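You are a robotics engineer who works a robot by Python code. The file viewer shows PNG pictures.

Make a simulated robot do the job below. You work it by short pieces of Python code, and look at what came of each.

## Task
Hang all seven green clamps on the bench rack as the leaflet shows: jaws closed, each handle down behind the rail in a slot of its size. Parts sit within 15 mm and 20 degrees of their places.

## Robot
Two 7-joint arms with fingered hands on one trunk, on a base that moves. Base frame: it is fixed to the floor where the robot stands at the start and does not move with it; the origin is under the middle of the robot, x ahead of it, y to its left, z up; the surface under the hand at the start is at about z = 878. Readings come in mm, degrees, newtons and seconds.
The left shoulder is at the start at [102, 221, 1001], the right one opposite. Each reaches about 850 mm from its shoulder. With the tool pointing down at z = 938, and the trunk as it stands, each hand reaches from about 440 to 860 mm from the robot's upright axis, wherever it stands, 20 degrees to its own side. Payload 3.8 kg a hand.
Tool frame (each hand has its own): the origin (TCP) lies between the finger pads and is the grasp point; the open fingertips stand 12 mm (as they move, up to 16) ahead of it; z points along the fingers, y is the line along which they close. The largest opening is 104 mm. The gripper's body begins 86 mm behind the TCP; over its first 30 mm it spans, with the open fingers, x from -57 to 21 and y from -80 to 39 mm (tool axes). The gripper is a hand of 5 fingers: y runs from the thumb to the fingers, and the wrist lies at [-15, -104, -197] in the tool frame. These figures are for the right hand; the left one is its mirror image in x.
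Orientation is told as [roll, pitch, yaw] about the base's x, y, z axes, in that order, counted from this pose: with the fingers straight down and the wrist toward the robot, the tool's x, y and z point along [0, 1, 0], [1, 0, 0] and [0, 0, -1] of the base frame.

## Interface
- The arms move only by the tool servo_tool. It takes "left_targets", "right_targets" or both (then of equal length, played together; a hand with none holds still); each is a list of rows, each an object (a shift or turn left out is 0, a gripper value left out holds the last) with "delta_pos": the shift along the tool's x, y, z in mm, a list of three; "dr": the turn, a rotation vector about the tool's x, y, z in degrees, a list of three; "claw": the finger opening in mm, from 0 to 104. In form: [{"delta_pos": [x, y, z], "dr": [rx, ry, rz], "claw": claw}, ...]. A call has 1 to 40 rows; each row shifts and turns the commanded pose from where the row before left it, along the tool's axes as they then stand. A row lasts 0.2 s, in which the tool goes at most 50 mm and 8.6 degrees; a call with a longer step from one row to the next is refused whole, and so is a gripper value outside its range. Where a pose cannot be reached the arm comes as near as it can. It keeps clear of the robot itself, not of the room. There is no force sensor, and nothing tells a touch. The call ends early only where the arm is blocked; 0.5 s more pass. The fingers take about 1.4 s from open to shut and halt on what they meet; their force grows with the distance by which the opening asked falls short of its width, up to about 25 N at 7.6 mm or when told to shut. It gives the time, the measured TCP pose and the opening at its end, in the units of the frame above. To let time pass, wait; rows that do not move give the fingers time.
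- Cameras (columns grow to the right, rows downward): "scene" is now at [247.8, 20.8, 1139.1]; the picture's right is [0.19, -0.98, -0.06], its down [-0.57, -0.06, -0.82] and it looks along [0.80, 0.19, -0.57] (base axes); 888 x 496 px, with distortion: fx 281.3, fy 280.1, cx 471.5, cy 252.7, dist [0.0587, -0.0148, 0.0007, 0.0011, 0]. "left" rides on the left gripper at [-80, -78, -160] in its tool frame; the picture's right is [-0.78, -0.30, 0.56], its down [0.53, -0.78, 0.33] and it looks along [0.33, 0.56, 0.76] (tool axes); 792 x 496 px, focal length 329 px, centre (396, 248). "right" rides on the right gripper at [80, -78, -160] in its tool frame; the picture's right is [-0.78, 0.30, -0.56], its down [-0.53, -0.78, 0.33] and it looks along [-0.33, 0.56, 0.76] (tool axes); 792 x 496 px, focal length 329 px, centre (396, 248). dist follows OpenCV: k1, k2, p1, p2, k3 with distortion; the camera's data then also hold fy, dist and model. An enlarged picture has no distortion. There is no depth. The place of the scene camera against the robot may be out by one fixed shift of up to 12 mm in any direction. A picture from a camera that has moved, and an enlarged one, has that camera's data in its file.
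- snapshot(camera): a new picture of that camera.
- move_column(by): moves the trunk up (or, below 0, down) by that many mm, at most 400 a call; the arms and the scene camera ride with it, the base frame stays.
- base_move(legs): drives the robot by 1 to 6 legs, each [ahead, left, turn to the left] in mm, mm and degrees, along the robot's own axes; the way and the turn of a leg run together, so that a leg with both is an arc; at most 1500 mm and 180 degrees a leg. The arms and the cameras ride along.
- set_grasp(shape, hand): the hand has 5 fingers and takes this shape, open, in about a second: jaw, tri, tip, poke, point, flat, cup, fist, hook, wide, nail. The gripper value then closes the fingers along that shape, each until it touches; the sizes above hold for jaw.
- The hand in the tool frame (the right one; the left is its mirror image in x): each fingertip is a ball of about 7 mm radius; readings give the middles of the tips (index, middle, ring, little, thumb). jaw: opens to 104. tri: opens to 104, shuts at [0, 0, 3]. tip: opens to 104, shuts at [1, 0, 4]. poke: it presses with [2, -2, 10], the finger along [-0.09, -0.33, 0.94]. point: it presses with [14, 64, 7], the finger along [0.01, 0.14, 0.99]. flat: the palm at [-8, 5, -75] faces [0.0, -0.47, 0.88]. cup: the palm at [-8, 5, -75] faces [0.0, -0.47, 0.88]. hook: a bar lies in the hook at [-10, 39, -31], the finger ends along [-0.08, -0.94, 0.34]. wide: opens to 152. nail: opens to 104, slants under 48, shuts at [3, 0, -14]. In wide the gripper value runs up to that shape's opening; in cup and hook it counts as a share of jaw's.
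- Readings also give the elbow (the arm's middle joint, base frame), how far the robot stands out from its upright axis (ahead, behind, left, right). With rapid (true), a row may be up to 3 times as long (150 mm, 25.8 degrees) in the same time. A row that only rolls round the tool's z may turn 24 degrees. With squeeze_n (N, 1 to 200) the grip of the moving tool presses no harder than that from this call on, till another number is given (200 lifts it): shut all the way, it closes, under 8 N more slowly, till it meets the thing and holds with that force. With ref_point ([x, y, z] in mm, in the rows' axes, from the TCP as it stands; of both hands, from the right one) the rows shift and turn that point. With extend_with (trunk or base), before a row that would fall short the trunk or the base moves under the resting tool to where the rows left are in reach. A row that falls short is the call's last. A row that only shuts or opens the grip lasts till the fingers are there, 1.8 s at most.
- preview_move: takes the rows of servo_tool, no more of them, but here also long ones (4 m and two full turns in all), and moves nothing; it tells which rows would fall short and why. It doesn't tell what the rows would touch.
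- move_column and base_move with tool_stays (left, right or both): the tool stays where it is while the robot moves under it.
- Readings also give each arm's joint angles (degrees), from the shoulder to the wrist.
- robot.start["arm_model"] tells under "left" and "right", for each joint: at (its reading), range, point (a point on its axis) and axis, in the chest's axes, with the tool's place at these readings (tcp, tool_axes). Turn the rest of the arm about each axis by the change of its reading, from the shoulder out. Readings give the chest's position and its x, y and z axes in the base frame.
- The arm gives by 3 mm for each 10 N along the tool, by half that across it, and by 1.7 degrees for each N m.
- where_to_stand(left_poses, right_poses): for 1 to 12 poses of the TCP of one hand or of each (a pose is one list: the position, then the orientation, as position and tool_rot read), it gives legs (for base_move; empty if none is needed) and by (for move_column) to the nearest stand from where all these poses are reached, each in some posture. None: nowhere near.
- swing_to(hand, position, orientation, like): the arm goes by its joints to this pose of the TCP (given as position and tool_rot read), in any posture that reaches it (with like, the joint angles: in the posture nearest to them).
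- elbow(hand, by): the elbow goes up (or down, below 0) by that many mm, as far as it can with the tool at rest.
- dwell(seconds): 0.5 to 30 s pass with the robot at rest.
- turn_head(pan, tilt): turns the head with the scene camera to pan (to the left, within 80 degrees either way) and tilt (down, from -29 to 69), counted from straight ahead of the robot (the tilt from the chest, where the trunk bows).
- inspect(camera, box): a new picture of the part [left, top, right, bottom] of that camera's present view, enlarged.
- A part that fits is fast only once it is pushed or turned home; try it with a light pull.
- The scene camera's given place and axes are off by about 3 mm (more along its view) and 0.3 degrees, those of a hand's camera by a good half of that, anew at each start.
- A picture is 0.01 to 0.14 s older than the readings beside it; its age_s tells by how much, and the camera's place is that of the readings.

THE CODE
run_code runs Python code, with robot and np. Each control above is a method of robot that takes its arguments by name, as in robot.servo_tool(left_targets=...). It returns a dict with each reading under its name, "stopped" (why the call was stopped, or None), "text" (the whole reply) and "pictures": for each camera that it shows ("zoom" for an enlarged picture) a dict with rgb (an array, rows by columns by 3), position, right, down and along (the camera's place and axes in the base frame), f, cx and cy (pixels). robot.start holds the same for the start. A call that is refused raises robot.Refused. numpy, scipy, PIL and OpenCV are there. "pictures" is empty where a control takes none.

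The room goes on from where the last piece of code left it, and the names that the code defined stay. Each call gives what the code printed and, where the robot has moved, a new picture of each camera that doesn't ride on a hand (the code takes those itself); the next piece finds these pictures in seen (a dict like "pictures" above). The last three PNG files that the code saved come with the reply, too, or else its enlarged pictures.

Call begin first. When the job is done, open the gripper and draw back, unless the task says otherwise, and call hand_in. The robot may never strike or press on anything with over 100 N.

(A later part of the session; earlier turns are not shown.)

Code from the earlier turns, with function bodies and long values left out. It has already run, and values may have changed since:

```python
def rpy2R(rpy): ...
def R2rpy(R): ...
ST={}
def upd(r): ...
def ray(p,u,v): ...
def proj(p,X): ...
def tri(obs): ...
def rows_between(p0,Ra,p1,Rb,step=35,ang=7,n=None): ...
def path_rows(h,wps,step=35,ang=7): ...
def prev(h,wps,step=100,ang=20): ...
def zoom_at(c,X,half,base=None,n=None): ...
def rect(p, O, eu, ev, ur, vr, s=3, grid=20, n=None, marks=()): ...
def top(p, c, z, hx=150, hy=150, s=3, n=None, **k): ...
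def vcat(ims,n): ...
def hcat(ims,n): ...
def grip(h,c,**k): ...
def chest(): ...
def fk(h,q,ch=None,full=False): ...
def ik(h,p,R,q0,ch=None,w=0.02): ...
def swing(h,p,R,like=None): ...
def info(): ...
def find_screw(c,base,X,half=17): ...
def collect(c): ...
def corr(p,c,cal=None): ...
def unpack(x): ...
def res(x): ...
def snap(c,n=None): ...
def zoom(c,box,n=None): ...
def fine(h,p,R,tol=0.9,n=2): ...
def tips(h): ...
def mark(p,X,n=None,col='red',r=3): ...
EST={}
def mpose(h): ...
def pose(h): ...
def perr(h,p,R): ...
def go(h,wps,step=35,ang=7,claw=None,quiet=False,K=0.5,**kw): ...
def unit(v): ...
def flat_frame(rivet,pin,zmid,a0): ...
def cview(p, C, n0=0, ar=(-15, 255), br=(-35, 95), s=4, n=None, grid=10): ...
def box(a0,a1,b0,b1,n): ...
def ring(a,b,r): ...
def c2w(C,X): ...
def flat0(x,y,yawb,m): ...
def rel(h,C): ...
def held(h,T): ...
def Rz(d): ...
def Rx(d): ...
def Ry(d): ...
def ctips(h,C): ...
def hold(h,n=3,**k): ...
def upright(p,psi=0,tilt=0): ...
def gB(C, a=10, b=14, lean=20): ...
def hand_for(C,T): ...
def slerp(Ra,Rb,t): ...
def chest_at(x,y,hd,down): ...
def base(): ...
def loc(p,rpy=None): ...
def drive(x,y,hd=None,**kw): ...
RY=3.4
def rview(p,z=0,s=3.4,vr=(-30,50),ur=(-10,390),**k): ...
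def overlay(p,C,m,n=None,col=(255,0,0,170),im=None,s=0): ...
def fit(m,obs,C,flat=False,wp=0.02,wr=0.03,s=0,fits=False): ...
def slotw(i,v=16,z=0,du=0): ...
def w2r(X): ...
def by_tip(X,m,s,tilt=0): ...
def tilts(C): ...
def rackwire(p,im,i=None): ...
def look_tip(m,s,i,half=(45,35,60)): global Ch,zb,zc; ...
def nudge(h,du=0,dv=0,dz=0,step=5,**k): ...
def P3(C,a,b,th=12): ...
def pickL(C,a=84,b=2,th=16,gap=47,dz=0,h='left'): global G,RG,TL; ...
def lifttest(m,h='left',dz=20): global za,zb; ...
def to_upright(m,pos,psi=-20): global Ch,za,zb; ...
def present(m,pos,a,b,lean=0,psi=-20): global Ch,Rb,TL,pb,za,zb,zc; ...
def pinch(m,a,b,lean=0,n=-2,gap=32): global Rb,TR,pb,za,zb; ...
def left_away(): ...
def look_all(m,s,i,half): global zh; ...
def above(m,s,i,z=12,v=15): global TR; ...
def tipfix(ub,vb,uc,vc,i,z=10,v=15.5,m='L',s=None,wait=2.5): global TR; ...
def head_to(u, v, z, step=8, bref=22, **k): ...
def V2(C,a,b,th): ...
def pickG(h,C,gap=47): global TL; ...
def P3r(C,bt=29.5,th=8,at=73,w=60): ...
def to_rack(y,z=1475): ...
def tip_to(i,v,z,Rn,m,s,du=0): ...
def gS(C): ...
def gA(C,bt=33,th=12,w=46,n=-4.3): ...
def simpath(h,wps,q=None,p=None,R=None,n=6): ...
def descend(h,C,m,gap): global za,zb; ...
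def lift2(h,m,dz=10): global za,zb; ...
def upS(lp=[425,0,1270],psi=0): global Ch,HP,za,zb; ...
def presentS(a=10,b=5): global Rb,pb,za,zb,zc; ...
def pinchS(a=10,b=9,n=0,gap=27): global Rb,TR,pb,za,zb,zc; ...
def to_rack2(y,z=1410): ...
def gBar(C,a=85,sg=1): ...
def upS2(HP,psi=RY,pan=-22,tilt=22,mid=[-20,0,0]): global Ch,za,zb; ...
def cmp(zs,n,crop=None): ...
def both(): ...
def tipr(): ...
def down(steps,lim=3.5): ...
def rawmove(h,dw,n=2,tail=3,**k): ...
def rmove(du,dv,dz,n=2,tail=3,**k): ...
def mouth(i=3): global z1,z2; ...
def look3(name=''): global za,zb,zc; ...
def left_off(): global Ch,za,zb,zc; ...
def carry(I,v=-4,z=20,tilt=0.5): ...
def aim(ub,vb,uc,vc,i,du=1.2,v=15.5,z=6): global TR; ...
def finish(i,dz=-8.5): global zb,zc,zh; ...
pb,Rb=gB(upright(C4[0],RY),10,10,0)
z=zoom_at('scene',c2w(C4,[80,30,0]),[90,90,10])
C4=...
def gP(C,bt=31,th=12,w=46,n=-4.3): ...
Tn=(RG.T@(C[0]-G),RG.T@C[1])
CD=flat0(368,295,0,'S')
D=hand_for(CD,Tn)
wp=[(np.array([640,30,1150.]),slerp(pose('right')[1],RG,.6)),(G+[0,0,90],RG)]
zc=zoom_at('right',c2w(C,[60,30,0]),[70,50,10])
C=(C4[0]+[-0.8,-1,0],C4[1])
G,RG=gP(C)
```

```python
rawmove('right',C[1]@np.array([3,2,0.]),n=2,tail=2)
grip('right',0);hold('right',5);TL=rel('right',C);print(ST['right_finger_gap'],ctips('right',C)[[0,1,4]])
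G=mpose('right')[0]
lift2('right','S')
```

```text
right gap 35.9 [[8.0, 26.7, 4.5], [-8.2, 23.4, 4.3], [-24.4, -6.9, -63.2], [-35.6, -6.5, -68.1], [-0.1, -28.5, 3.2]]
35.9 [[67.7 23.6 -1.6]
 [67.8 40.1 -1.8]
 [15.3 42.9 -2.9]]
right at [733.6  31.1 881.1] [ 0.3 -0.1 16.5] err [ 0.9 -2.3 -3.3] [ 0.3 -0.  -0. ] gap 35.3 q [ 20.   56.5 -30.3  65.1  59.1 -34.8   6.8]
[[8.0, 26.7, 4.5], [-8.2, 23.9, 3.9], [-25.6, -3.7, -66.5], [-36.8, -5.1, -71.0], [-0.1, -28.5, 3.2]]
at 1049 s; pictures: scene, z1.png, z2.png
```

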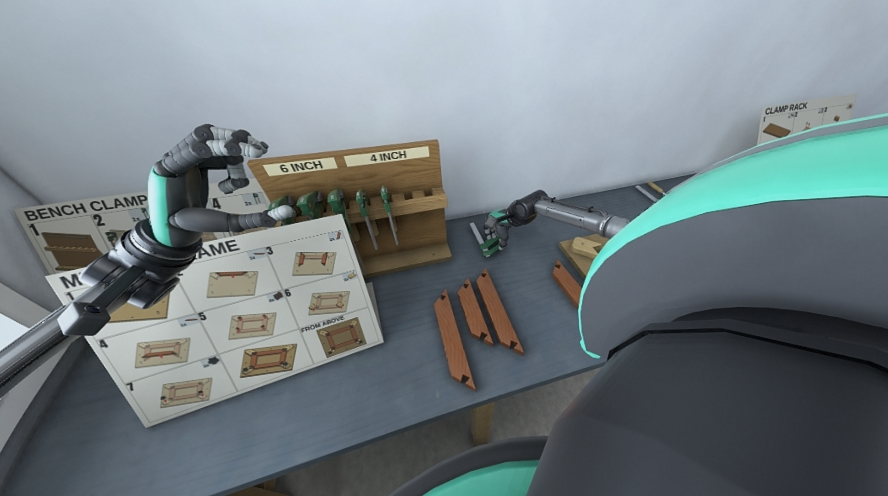

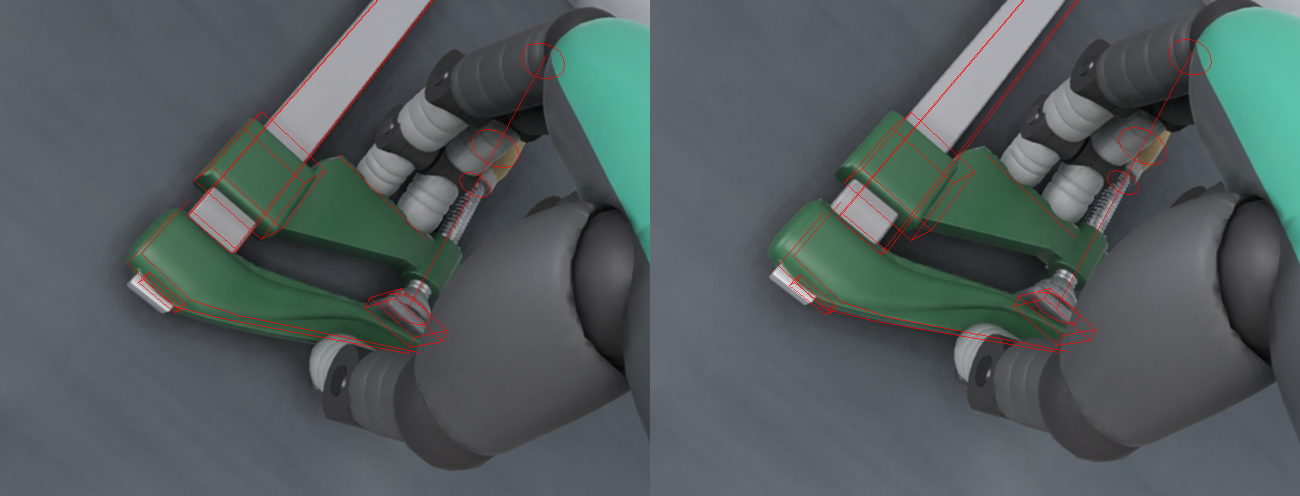

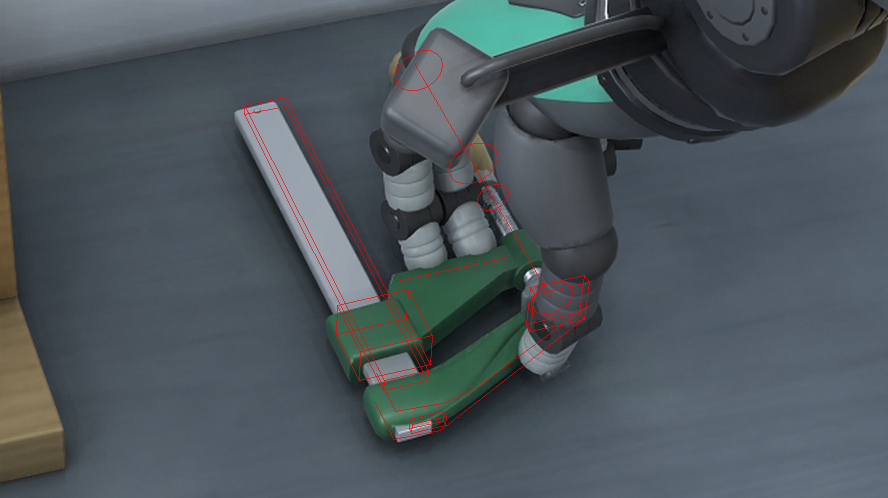

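```python
A=zoom('right',[250,150,480,320])
go('right',[(G+[-10,-3,22],RG),(G+[-70,-10,42],RG)],step=14)
B=zoom('right',[250,150,480,320]);cmp([A,B],'z1.png',(60,0,730,496));print(ST['right_fingertips'])
Ch=held('right',TL);zb=zoom_at('scene',c2w(Ch,[80,30,0]),[90,90,10]);overlay(zb,Ch,'S','z2.png')
```

```text
right at [662.5  25.8 918. ] [-0.2  0.  16.4] err [-0.2  2.4  1.6] [-0.2 -0.1 -0.1] gap 35.3 q [ -1.5  74.5 -23.8  90.8  51.6 -31.8  32.2]
[[8.0, 26.7, 4.5], [-8.2, 23.9, 3.9], [-25.6, -3.7, -66.5], [-36.8, -5.1, -71.0], [-0.1, -28.5, 3.2]]
at 1050 s; pictures: scene, z1.png, z2.png
```

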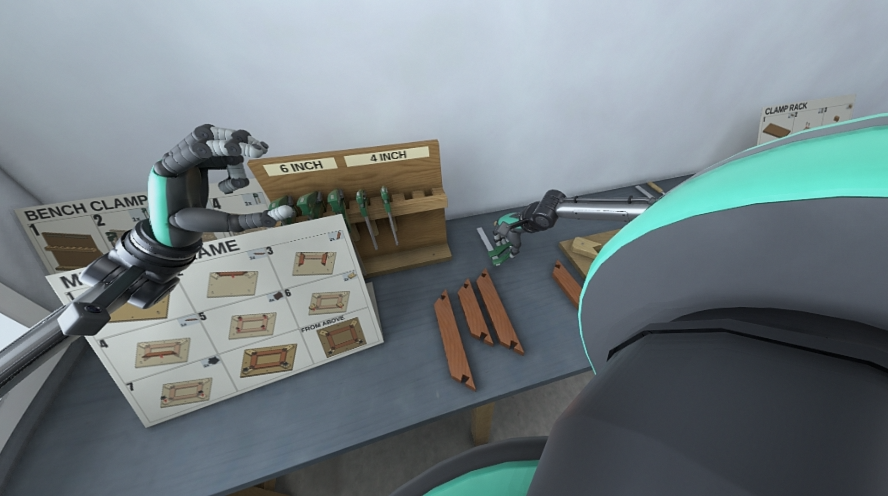

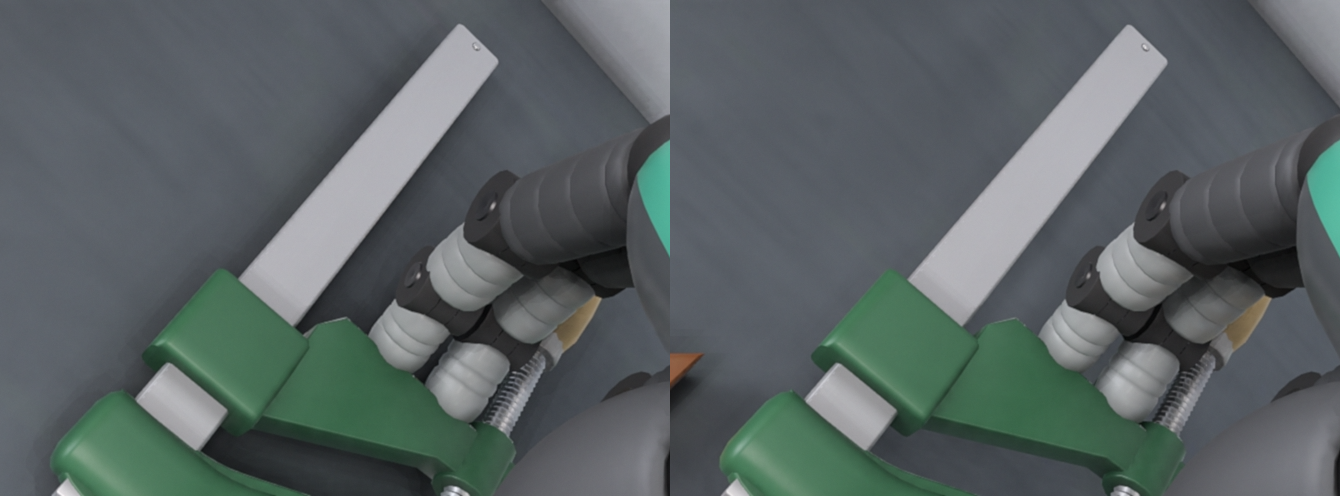

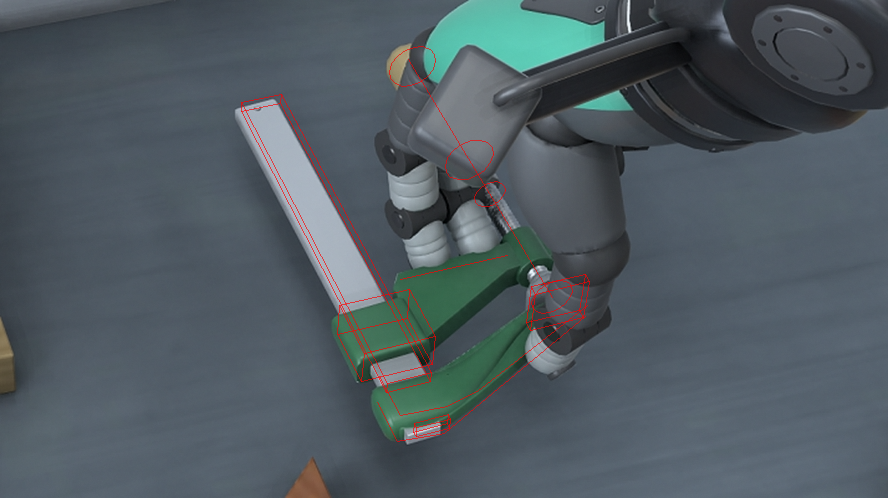

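```python
CD=flat0(366,292,0,'S');D=hand_for(CD,TL);print(D[0],R2rpy(D[1]))
wp=[(np.array([550,50,920.]),slerp(RG,D[1],.35)),(np.array([425,200,920.]),slerp(RG,D[1],.95)),(D[0]+[0,0,40],D[1]),(D[0]+[0,0,9],D[1])]
r=prev('right',wp)
if 'every row' in r['text']:
    r=go('right',wp,step=20,ang=4.5)
    B2=zoom('right',[250,150,480,320]);cmp([B,B2],'z1.png',(60,0,730,496))
    if r['ok']:
        go('right',[(D[0]+[0,0,0],D[1])],step=3)
Ch=held('right',TL);zb=zoom_at('scene',c2w(Ch,[80,30,0]),[90,90,10]);overlay(zb,Ch,'S','z2.png')
```

```text
[402.9 335.2 874.4] [ -0.2   0.  101.9]
every row is in reach
right fingertips at the last pose, as now bent (base frame): [[389.0, 359.0, 879.0], [405.0, 360.0, 879.0], [428.0, 336.0, 949.0], [439.0, 337.0, 954.0], [408.0, 307.0, 880.0]]
right at [402.2 334.  882.8] [ -0.5  -0.2 102.2] err [-0.7 -1.2 -0.6] [ 0.3 -0.3  0.3] gap 34.7 q [ 12.4  44.5 -43.8 107.1  63.4 -53.7 -41.7]
right at [403.2 334.6 875. ] [  0.1   0.1 101.9] err [ 0.3 -0.6  0.6] [-0.2  0.3  0. ] gap 34.5 q [ 12.4  43.8 -44.2 105.7  63.4 -53.4 -42.1]
at 1058 s; pictures: scene, z1.png, z2.png
```

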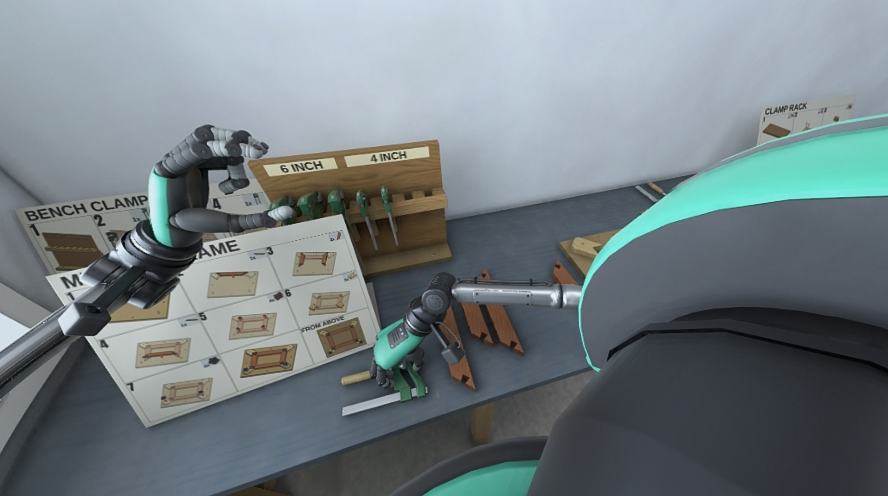

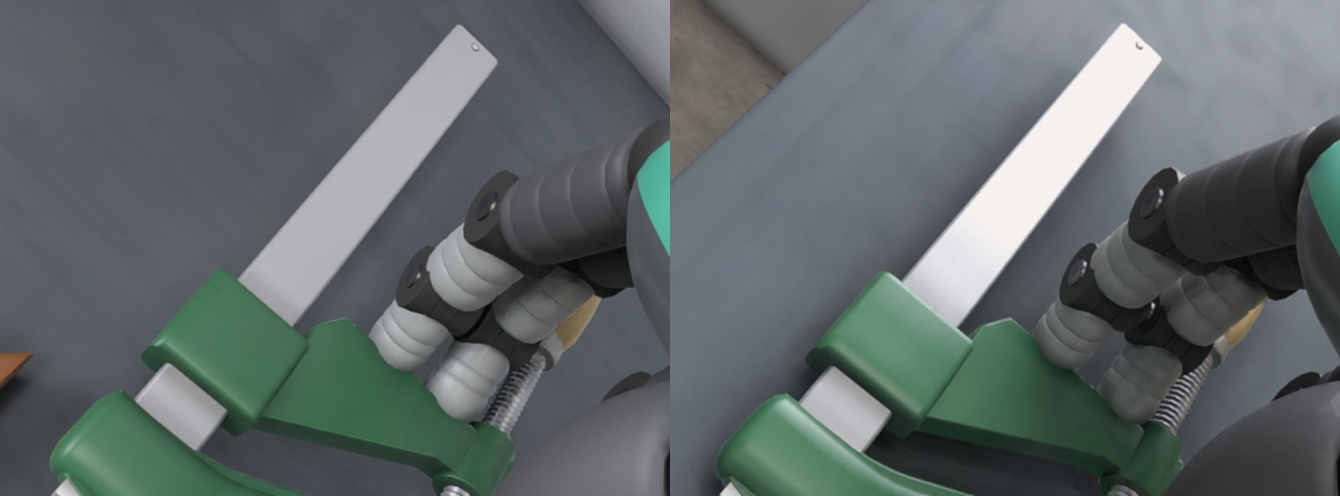

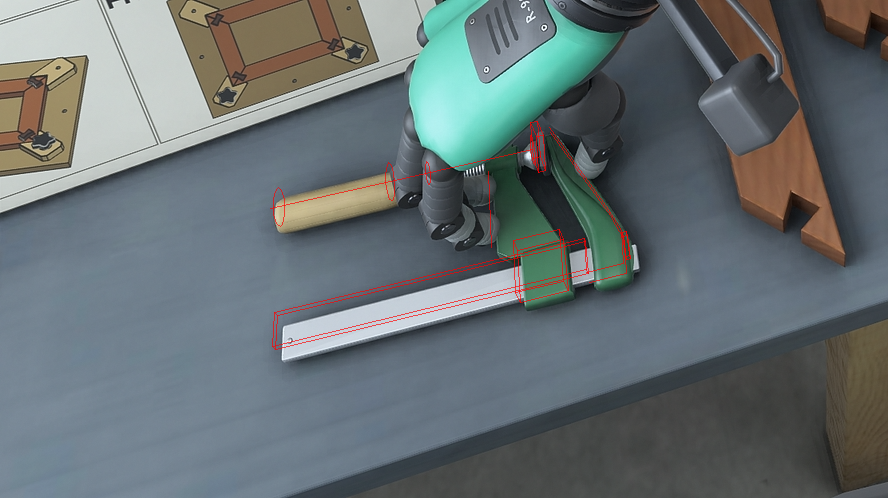

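```python
rawmove('right',[0,0,-1.5],n=1,tail=1)
grip('right',55);hold('right',2)
p,R=pose('right')
go('right',[(p+[0,0,50],R)],step=15,quiet=True)
go('right',[(np.array([480,230,1080.]),rpy2R([0,0,92])),(np.array([540,110,1340.]),rpy2R([0,0,85]))],claw=26)
C=CD;z=zoom_at('scene',c2w(C,[80,30,0]),[70,80,10]);overlay(z,C,'S','z1.png')
```

```text
right gap 56.0 [[9.4, 35.5, 4.5], [-9.1, 34.0, 3.5], [-24.8, -5.5, -56.4], [-36.6, -9.3, -62.9], [-0.2, -35.9, 3.2]]
right at [ 538.7  110.4 1341.2] [-0.3  0.  85.2] err [-1.3  0.4  1.2] [-0.  -0.3  0.2] gap 25.4 q [ 20.5 108.3  -1.3 103.2 138.  -78.1 -45.5]
at 1065 s; pictures: scene, z1.png
```

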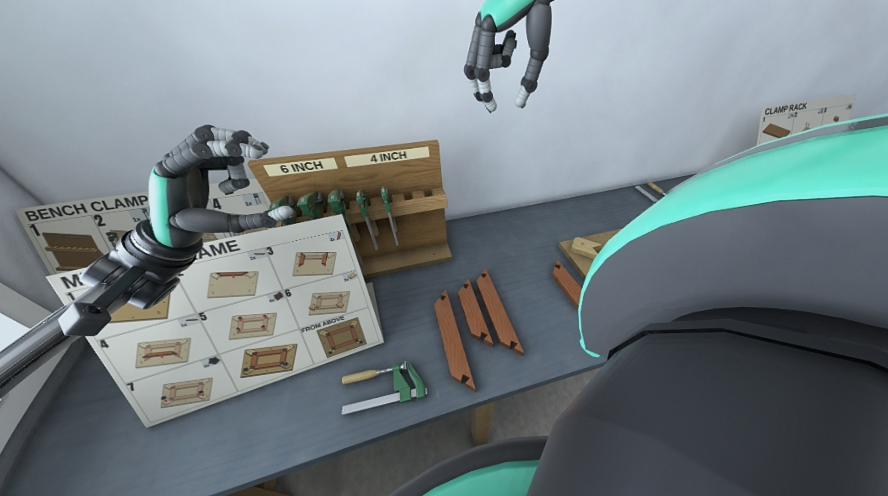

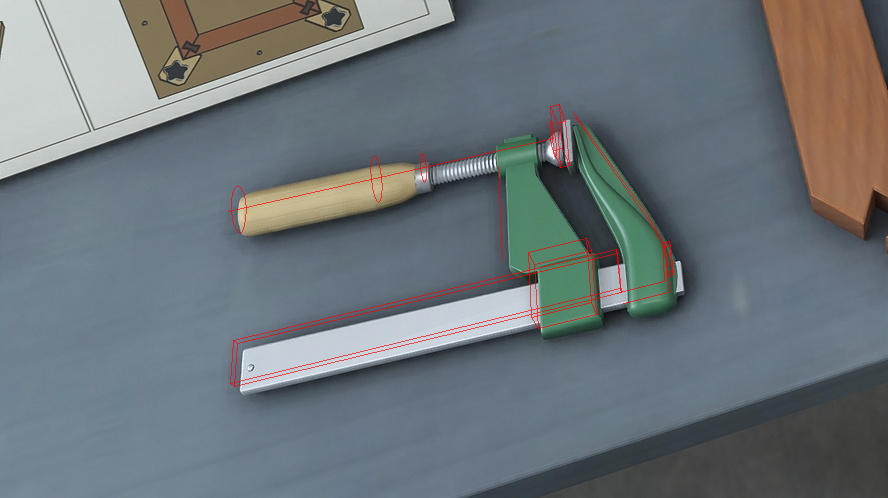

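```python
C=fit('S',[(z,'pin',251,368),(z,'beo',240,391),(z,'bei',243,350),(z,'bto',682,291),(z,'bti',680,261),(z,'tip',242,215),(z,'fer',424,177)],C,flat=True)
G,RG=gA(C,bt=33.5);print(G,R2rpy(RG))
p,R=pose('left')
wp=[(np.array([420,380,1150.]),slerp(R,RG,.5)),(G+[0,0,70],RG)]
simpath('left',wp+[(G,RG)])
go('left',wp,claw=60)
za=zoom_at('left',c2w(C,[70,30,0]),[60,80,10]);overlay(za,C,'S','z1.png')
```

```text
fit resid [0.8 0.6 0.7 0.5 0.4 0.8 1.5] change [-7.6 -3.  -1.5  0.   0.   0.   0. ]
[397.7 328.5 872.6] [  0.    0.  -79.5]
[ 80.9  36.6 -99.6  90.   -7.   52.4  85.1] 0.0 elbow [ 117.3  718.8 1304.2]
[  96.6    4.9 -134.3   90.1  -29.1   20.1  107.5] 0.0 elbow [ 223.8  607.9 1362.2]
[  84.7    2.9 -134.6   79.5  -30.9   20.   102. ] 0.0 elbow [ 224.9  596.9 1301.1]
left at [396.9 328.  943.1] [  0.    0.  -79.9] err [-0.8 -0.5  0.5] [ 0.   0.  -0.4] gap 58.9 q [  95.4    6.3 -132.3   90.4  -35.1   21.4  111.7]
at 1069 s; pictures: scene, z1.png
```

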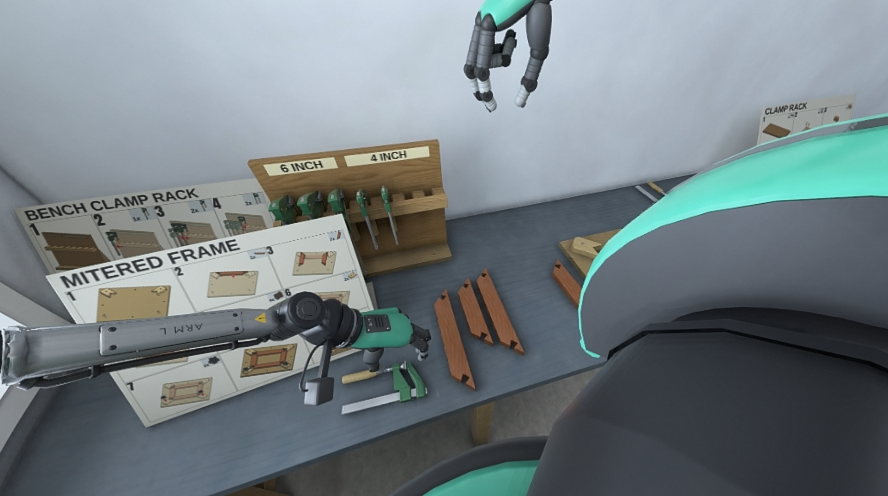

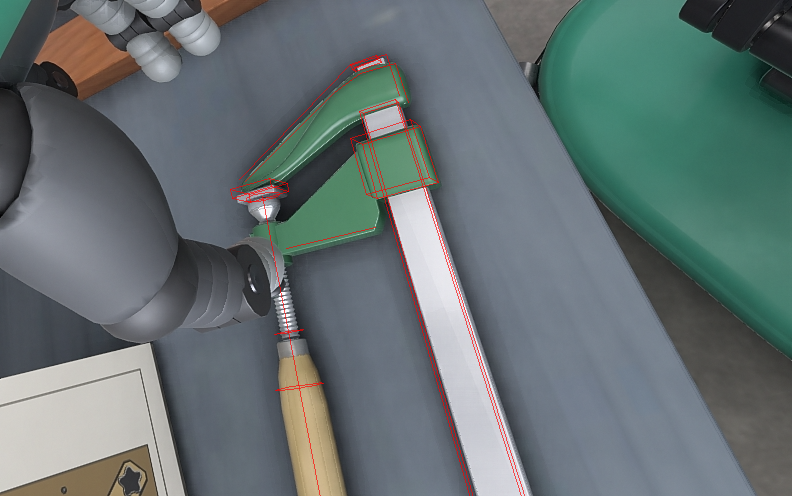

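```python
C=(C[0]+[-0.8,0.5,0],C[1]);G,RG=gA(C,bt=33.5)
descend('left',C,'S',60)
ct=ctips('left',C)
if abs(ct[4][2])<2.5 and abs(ct[0][2])<2.5:
    grip('left',0);hold('left',5);TL=rel('left',C);print(ST['left_finger_gap'],ctips('left',C)[[0,1,4]])
    lift2('left','S')
```

```text
left fine [397.4 328.4 893. ] [  0.5   0.1 -79.5] err [ 0.5 -0.6  0.4] [ 0.2 -0.5 -0. ] q [  81.2    9.6 -124.5   83.8  -57.2   24.8  121. ]
at bottom [-1.3  0.  -0.3] [[ 2.8 36.1 -0.2]
 [ 6.1 53.7 -0.5]
 [78.5 29.7 -1.3]]
left gap 44.9 [[-8.5, 29.8, 3.8], [7.9, 24.2, 4.1], [25.1, -7.0, -55.0], [35.4, -7.6, -61.8], [0.3, -34.1, 3.6]]
36.5 [[11.3 34.4  0.4]
 [19.5 51.3  0.1]
 [69.8 30.8 -0.8]]
left at [396.9 328.5 883.5] [ -0.1   0.  -79.6] err [-0.  -0.5  0.9] [-0.   0.1 -0.1] gap 36.4 q [  79.1    9.6 -123.8   81.8  -56.5   25.7  118.9]
[[-9.2, 27.9, 4.5], [9.0, 23.4, 4.2], [24.7, -5.0, -65.2], [37.0, -5.5, -71.0], [0.2, -29.9, 2.8]]
at 1078 s; pictures: scene, z1.png, z2.png
```

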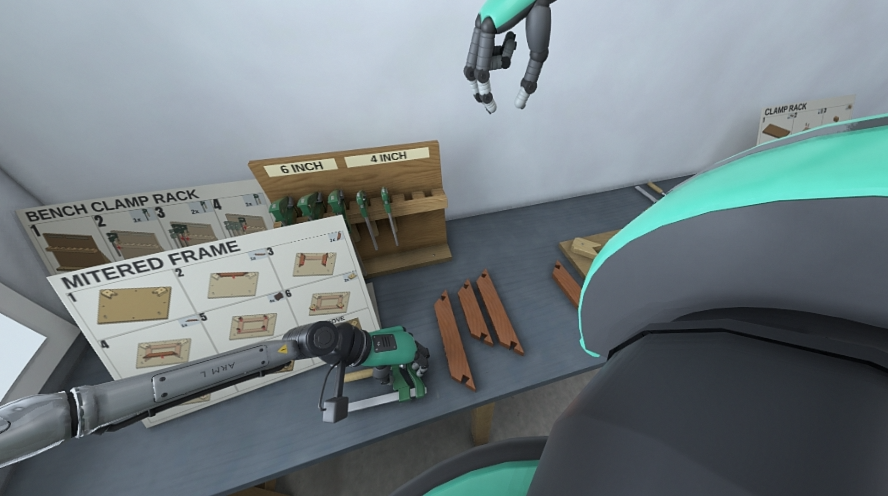

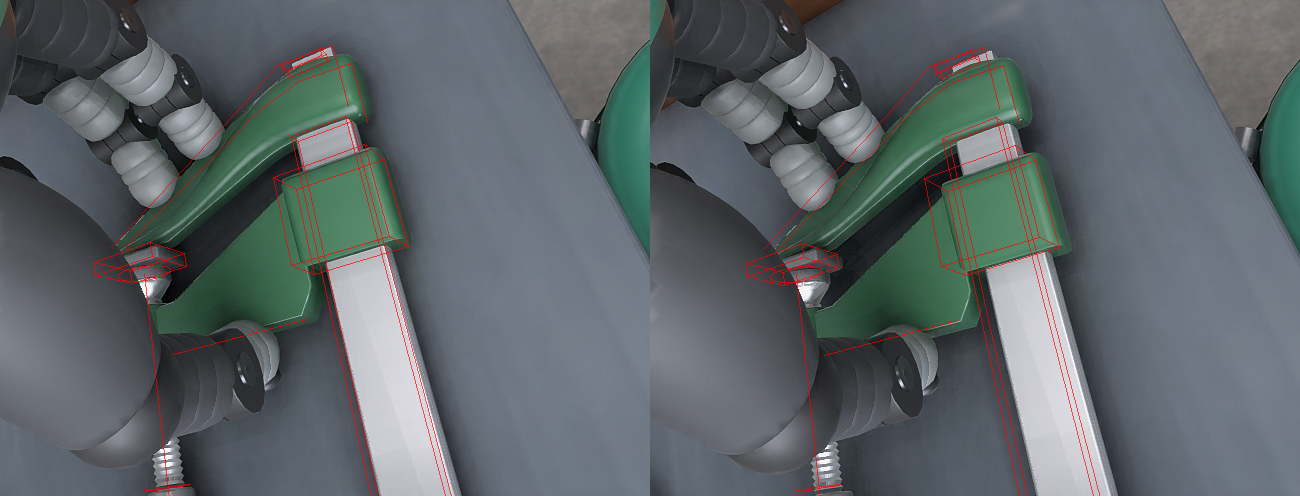

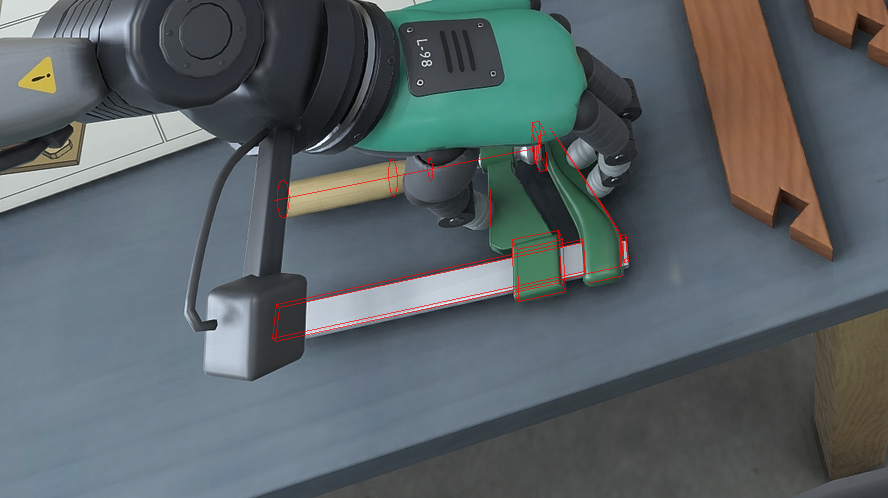

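```python
HP=np.array([480,280,1325.]);up=hand_for(upright(HP,RY),TL)
r=prev('left',[(G+[0,0,45],RG),((G+up[0])/2+[-20,0,0],slerp(RG,up[1],.5)),up],step=40,ang=8)
if 'every row' in r['text']: upS2(HP)
```

```text
every row is in reach
left fingertips at the last pose, as now bent (base frame): [[513.0, 283.0, 1314.0], [529.0, 284.0, 1306.0], [535.0, 354.0, 1275.0], [547.0, 360.0, 1273.0], [510.0, 284.0, 1256.0]]
left at [ 516.7  284.9 1285.1] [-90.9 -78.2   4.1] err [-0.2 -1.5  0.7] [-0.3 -0.2 -0. ] gap 34.6 q [ 53.6   4.5 -60.5  62.7  -3.6  62.4  85.9]
34.6 [[-9.4, 26.2, 3.9], [7.2, 22.0, 4.9], [25.1, -4.1, -65.6], [37.0, -5.5, -71.0], [-2.0, -29.7, 2.4]] [186.8, 579.5, 1184.5]
at 1083 s; pictures: scene, z1.png, z2.png
```

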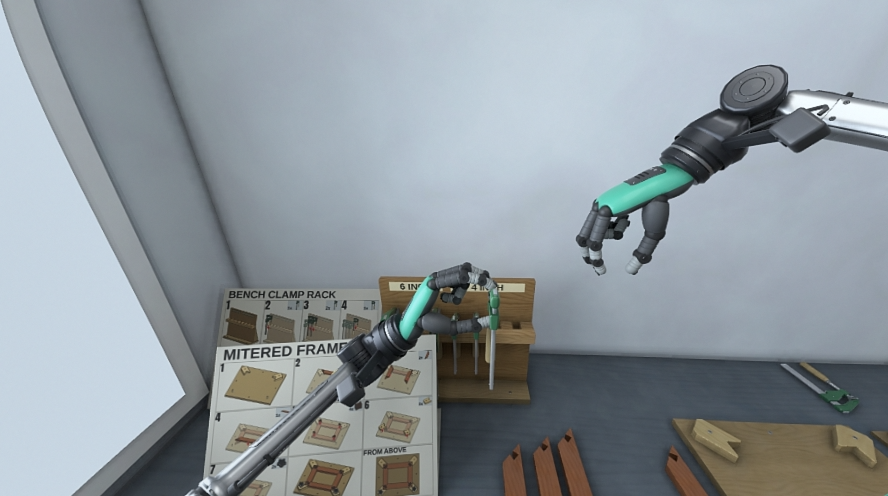

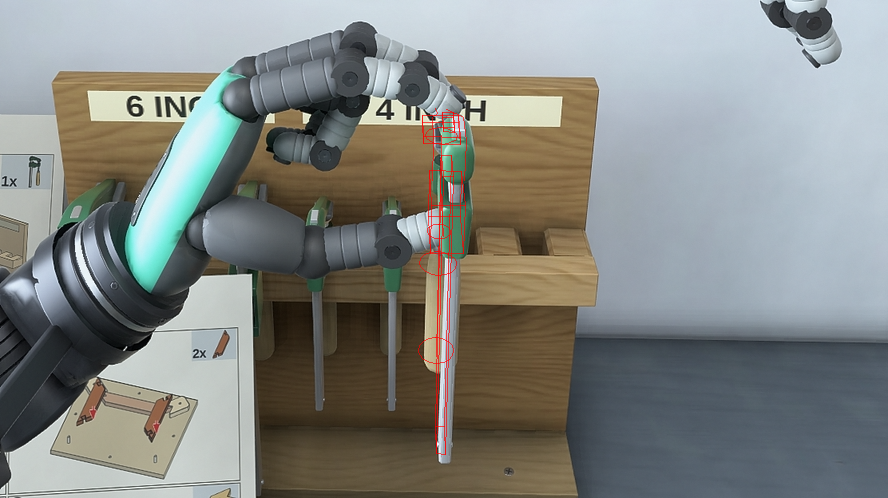

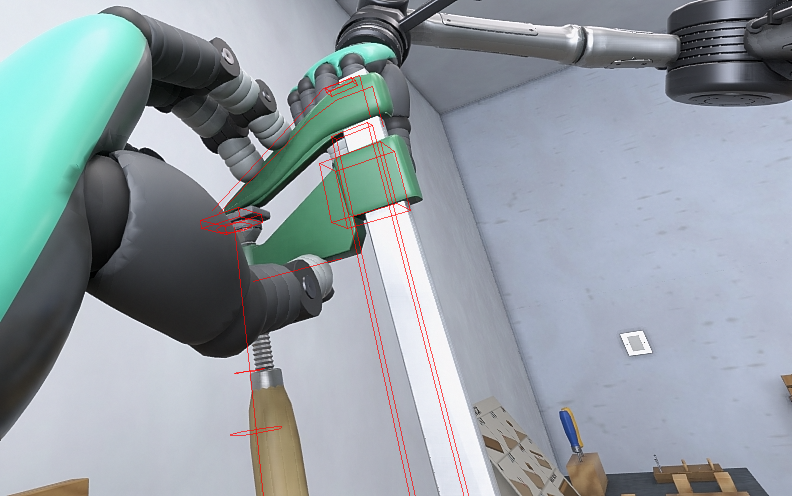

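```python
Ch=fit('S',[(zb,'top',459,120),(zb,'bem',444,461),(zb,'bolm',455,257),(zb,'tip',436,368),(za,'bto',366,69),(za,'bil',352,214),(za,'biu',339,158),(za,'bol',413,198),(za,'bou',397,137),(za,'fer',266,380)],Ch)
TL=rel('left',Ch);print(tilts(Ch),ctips('left',Ch)[[0,1,4]])
def around():
    global pb,Rb
    pb,Rb=gB(Ch,10,10.5,0);pb=pb-1.5*Ch[1][:,2];print(pb,R2rpy(Rb))
    go('right',[(pb+[0,-50,85],Rb),(pb-Rb[:,2]*45,Rb)],claw=25)
    go('right',[(pb-Rb[:,2]*20,Rb)],step=12,quiet=True);go('right',[(pb,Rb)],step=7,quiet=True);fine('right',pb,Rb,tol=1.3,n=1)
    print(ctips('right',Ch)[[0,1,4]]);look3()
around()
```

```text
fit resid [0.8 1.7 0.7 1.1 1.2 0.7 1.2 1.4 0.3 0.8] change [-4.4 -3.8  1.6  0.8  1.1  1.4  0. ]
[-1.3  0.6 -0.9] [[13.4 39.5 -3.3]
 [21.  54.9 -2.6]
 [70.7 36.3 -4.1]]
[ 485.5  277.6 1317.1] [ 0.9 -0.6 94.7]
right at [ 485.   277.7 1361.2] [ 0.8 -0.3 94.5] err [-1.2  0.5 -0.9] [-0.3 -0.1 -0.2] gap 23.9 q [-16.6 123.8  37.1 106.5 148.2 -64.8 -37.7]
right fine [ 486.8  277.4 1317.6] [ 0.8 -0.9 94.5] err [ 1.3 -0.2  0.5] [ 0.3 -0.  -0.2] q [-18.6 120.8  34.4 111.3 144.5 -59.4 -38.4]
[[ 14.    2.2 -20.6]
 [ 14.   20.1 -20.1]
 [ 13.1  10.3  18.6]]
at 1088 s; pictures: scene, z1.png, z2.png, z3.png
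```

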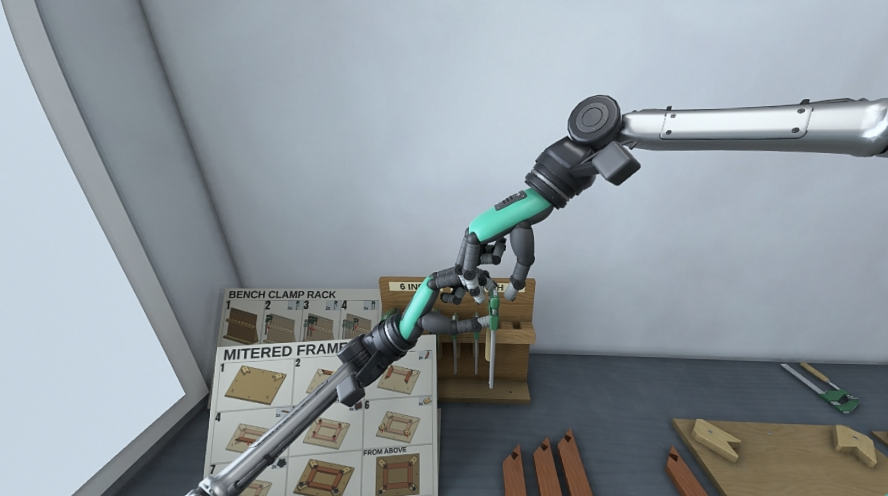

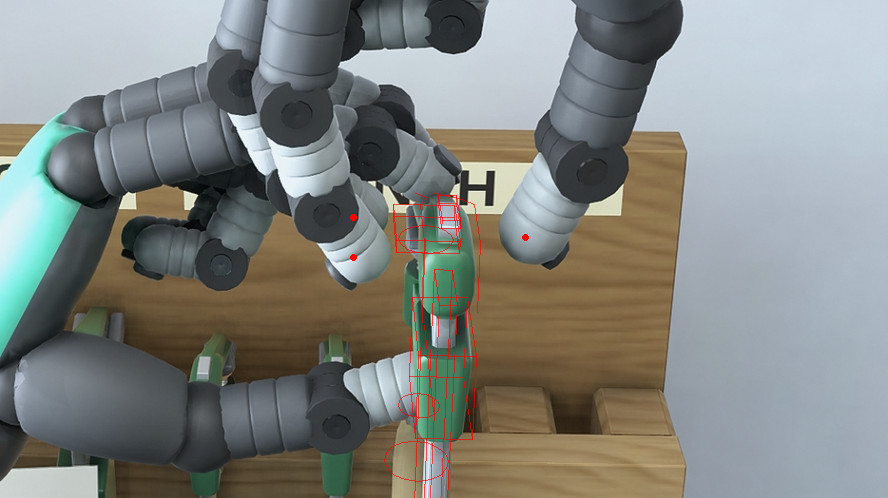

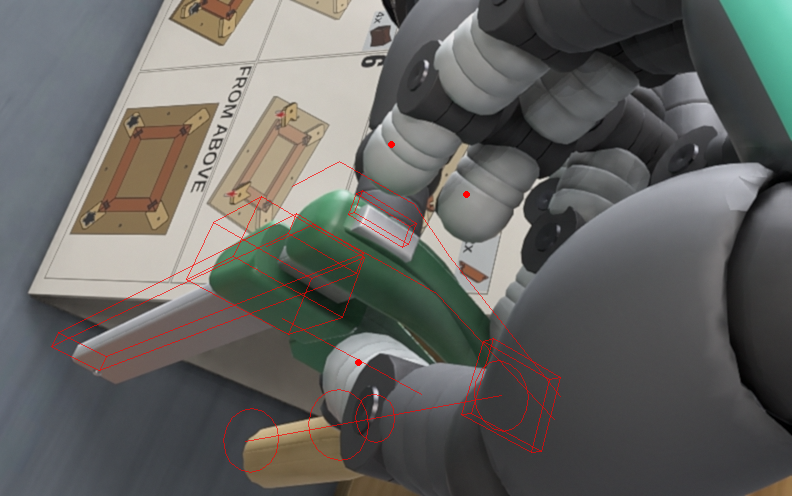

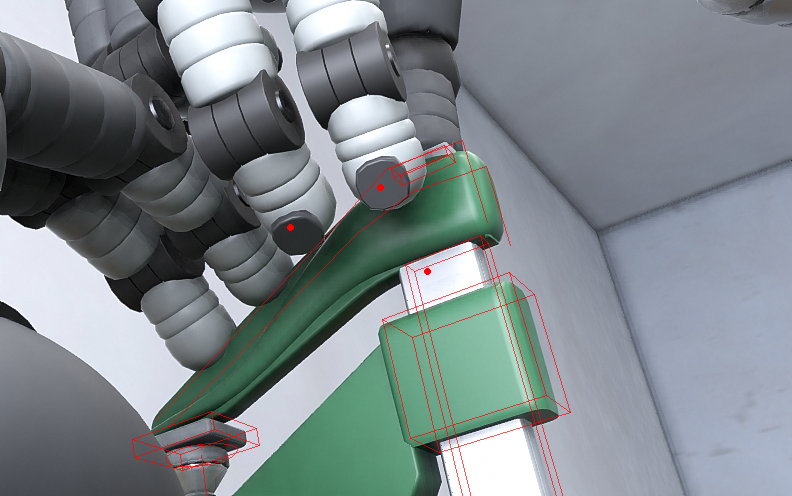

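```python
PK=5;TRn=rel('right',Ch)
w=[hand_for(by_tip(slotw(PK,15,20),'S',0,3),TRn),hand_for(by_tip(slotw(PK,15,-104),'S',0,3),TRn)]
simpath('right',w);prev('right',w,step=30);print(ST['right_elbow'])
print([ (j['range']) for j in robot.start['arm_model']['right']['joints']] if 'joints' in robot.start['arm_model']['right'] else robot.start['arm_model']['right'].keys())
```

```text
[-54.2 135.8  43.2  64.1 154.4 -64.6 -69.2] 0.0 elbow [ 419.    -5.  1462.3]
[-63.  136.   36.7  68.2 161.  -50.7 -79.3] 2.2 elbow [ 432.9    0.9 1428.7]
every row is in reach
right fingertips at the last pose, as now bent (base frame): [[683.0, 284.0, 1119.0], [701.0, 285.0, 1119.0], [715.0, 260.0, 1179.0], [726.0, 258.0, 1187.0], [694.0, 246.0, 1120.0]]
[338.6, -107.9, 1495.5]
dict_keys(['at', 'range', 'point', 'axis', 'slides', 'tcp', 'tool_axes'])
at 1088 s; pictures: scene
```

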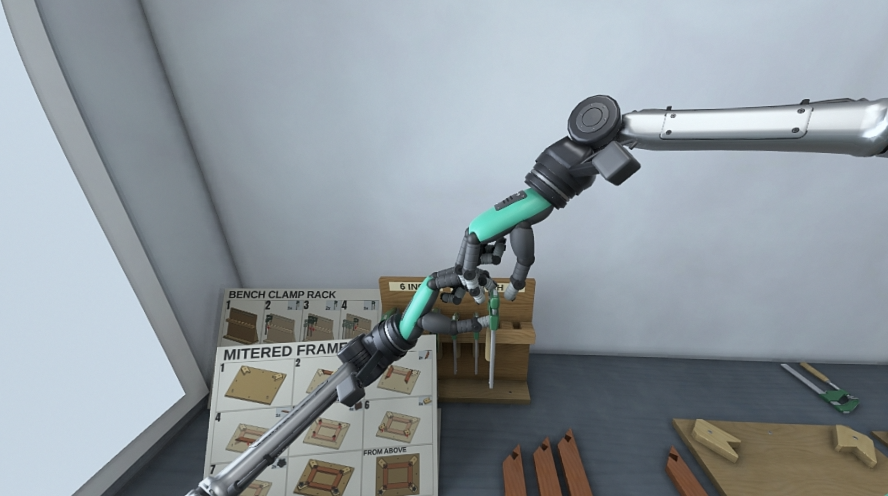

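```python
go('right',[(pb-Rb[:,2]*50,Rb)],step=15,quiet=True)
upd(robot.elbow(hand='right',by=-200));print(ST['right_elbow'],ST['right_joint angles']);EST.pop('right',None)
go('right',[(pb-Rb[:,2]*40,Rb)],quiet=True)
go('right',[(pb-Rb[:,2]*20,Rb)],step=12,quiet=True);go('right',[(pb,Rb)],step=7,quiet=True);fine('right',pb,Rb,tol=1.3,n=1)
Ch=held('left',TL);print(ctips('right',Ch)[[0,1,4]]);look3()
```

```text
[389.6, -93.6, 1418.5] [-63.4, 113.6, 95.1, 105.7, 124.7, -80.5, -21.8]
right fine [ 486.1  278.5 1316.7] [ 0.8 -0.3 95. ] err [ 0.6  0.9 -0.4] [-0.3 -0.1  0.3] q [-58.6 110.   81.9 111.5 124.4 -72.2 -25.2]
[[ 14.4   1.8 -21.1]
 [ 14.4  19.7 -20.8]
 [ 13.3  10.   18. ]]
at 1094 s; pictures: scene, z1.png, z2.png, z3.png
```

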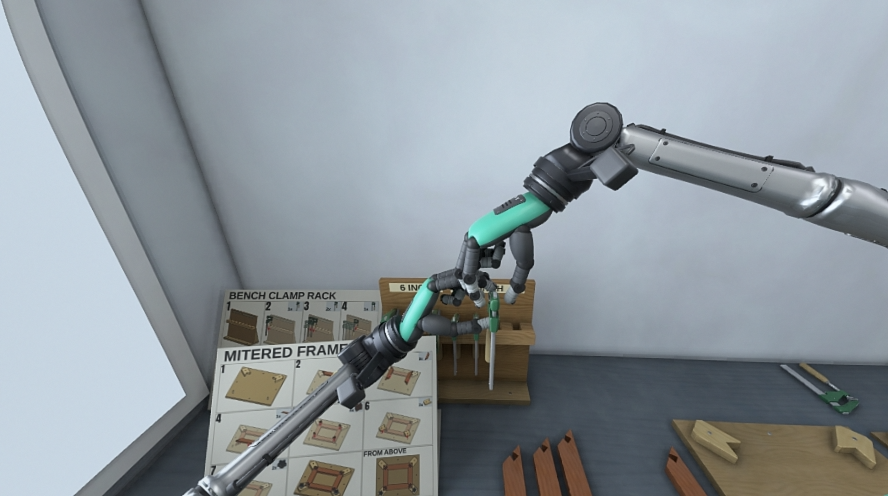

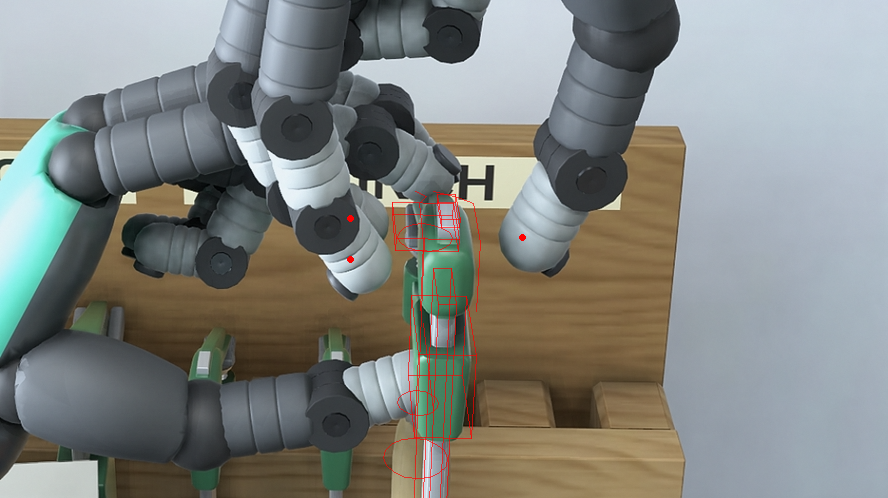

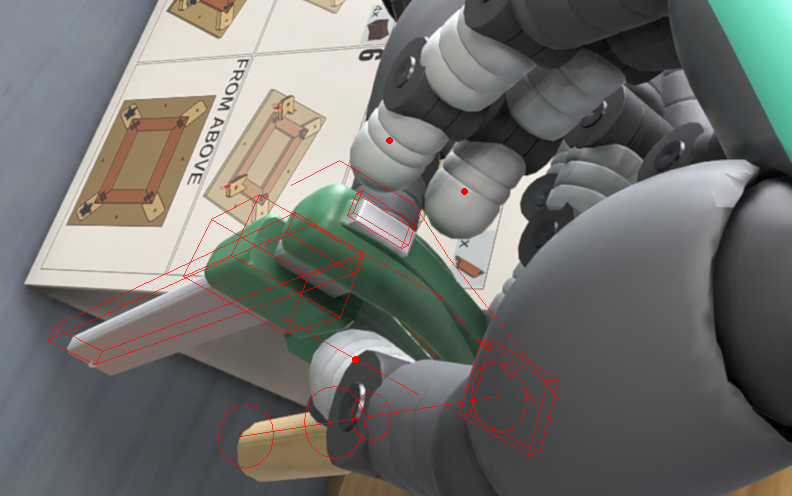

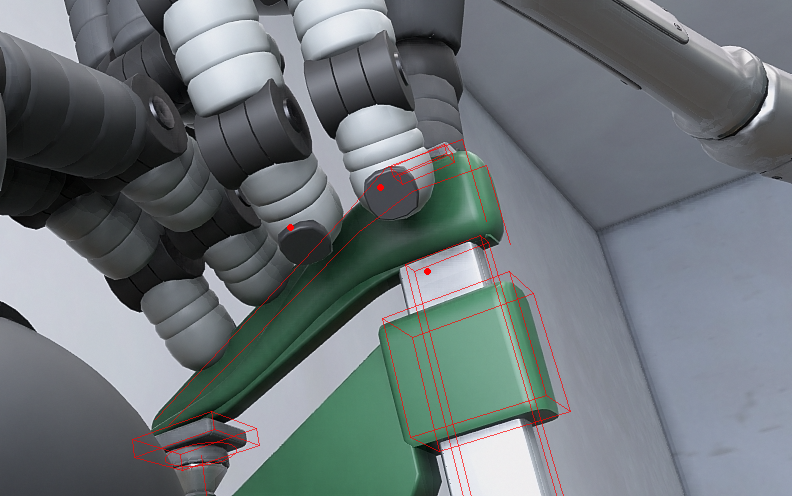

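```python
print(robot.start['arm_model']['right']['range'])
TRn=rel('right',Ch)
w=[hand_for(by_tip(slotw(PK,15,20),'S',0,3),TRn),hand_for(by_tip(slotw(PK,15,-104),'S',0,3),TRn)]
simpath('right',w+[(np.array([610,slotw(5)[1]-175,1225]),rpy2R([-30,0,85]))]);prev('right',w,step=30);
```

```text
[[-66.0, 170.0], [-23.0, 147.0], [-147.0, 147.0], [2.0, 144.0], [-164.0, 164.0], [-115.0, 115.0], [-172.0, 172.0]]
[-63.  131.2  60.7  64.7 139.6 -68.  -62.8] 0.0 elbow [ 427.4  -16.8 1435.5]
[-63.  136.5  36.1  68.6 161.  -50.2 -79.4] 2.2 elbow [ 434.4    3.  1432.6]
[ 22.2 124.4 -32.7 119.1 142.4 -27.6 -79.4] 0.0 elbow [ 243.5 -161.4 1503. ]
every row is in reach
right fingertips at the last pose, as now bent (base frame): [[681.0, 283.0, 1115.0], [699.0, 284.0, 1116.0], [714.0, 260.0, 1176.0], [725.0, 258.0, 1184.0], [693.0, 245.0, 1117.0]]
at 1094 s; pictures: scene
```

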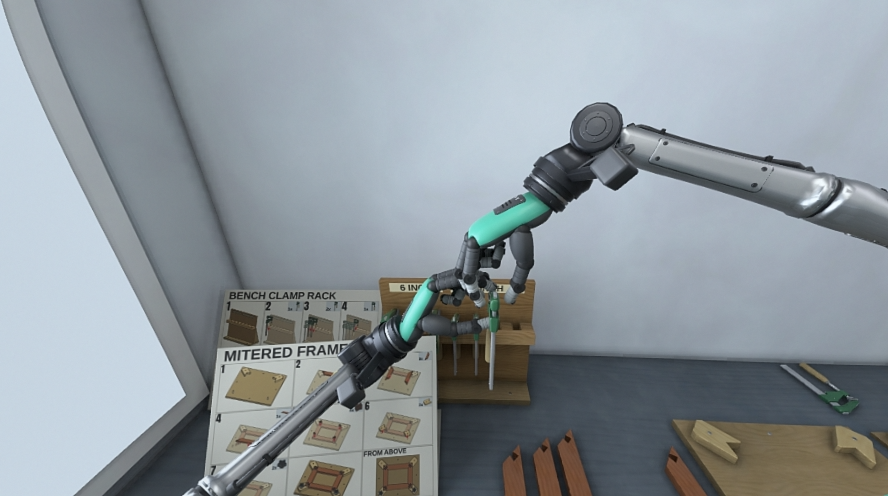

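```python
go('right',[(pb-Rb[:,2]*60,Rb)],step=15,quiet=True)
go('right',[(np.array([560,40,1400.]),rpy2R([0,0,75]))])
q,e=ik('right',np.array([560,30,1400.]),rpy2R([0,0,75]),np.array([66,70,-30,100,110,-97,-26.]));print(q,e)
upd(robot.swing_to(hand='right',position=[560,30,1400],orientation=[0,0,75],like=[float(x) for x in q]));EST.pop('right',None)
print(ST['right_elbow'],ST['right_joint angles'])
Ch=held('left',TL)
around()
```

```text
right at [ 559.4   37.9 1398.3] [ 0.   0.  74.8] err [-0.6 -2.1 -1.7] [ 0.   0.  -0.2] gap 23.9 q [ -31.6   92.9   72.5   90.6  118.8 -100.9  -32.5]
[  70.4   84.6  -24.3   89.4  113.7 -106.5  -31.5] 0.0021822827441289956
[328.7, -163.2, 1369.1] [-67.6, 94.1, 112.2, 87.8, 116.8, -104.9, -32.1]
[ 484.3  279.1 1318.2] [ 0.9 -0.5 94.8]
right at [ 483.5  280.  1364.7] [ 0.9 -0.5 95. ] err [-1.5  1.3  1.5] [-0.   0.   0.2] gap 23.9 q [-48.7 113.9  77.9 106.3 130.  -75.9 -24.8]
right fine [ 485.   280.4 1317.3] [ 0.7 -0.5 94.5] err [ 0.7  1.3 -0.9] [-0.  -0.2 -0.3] q [-50.9 110.6  74.3 111.6 126.7 -70.5 -25.6]
[[ 14.8   2.  -21.3]
 [ 14.7  19.9 -20.9]
 [ 13.7  10.1  17.8]]
at 1108 s; pictures: scene, z1.png, z2.png, z3.png
```

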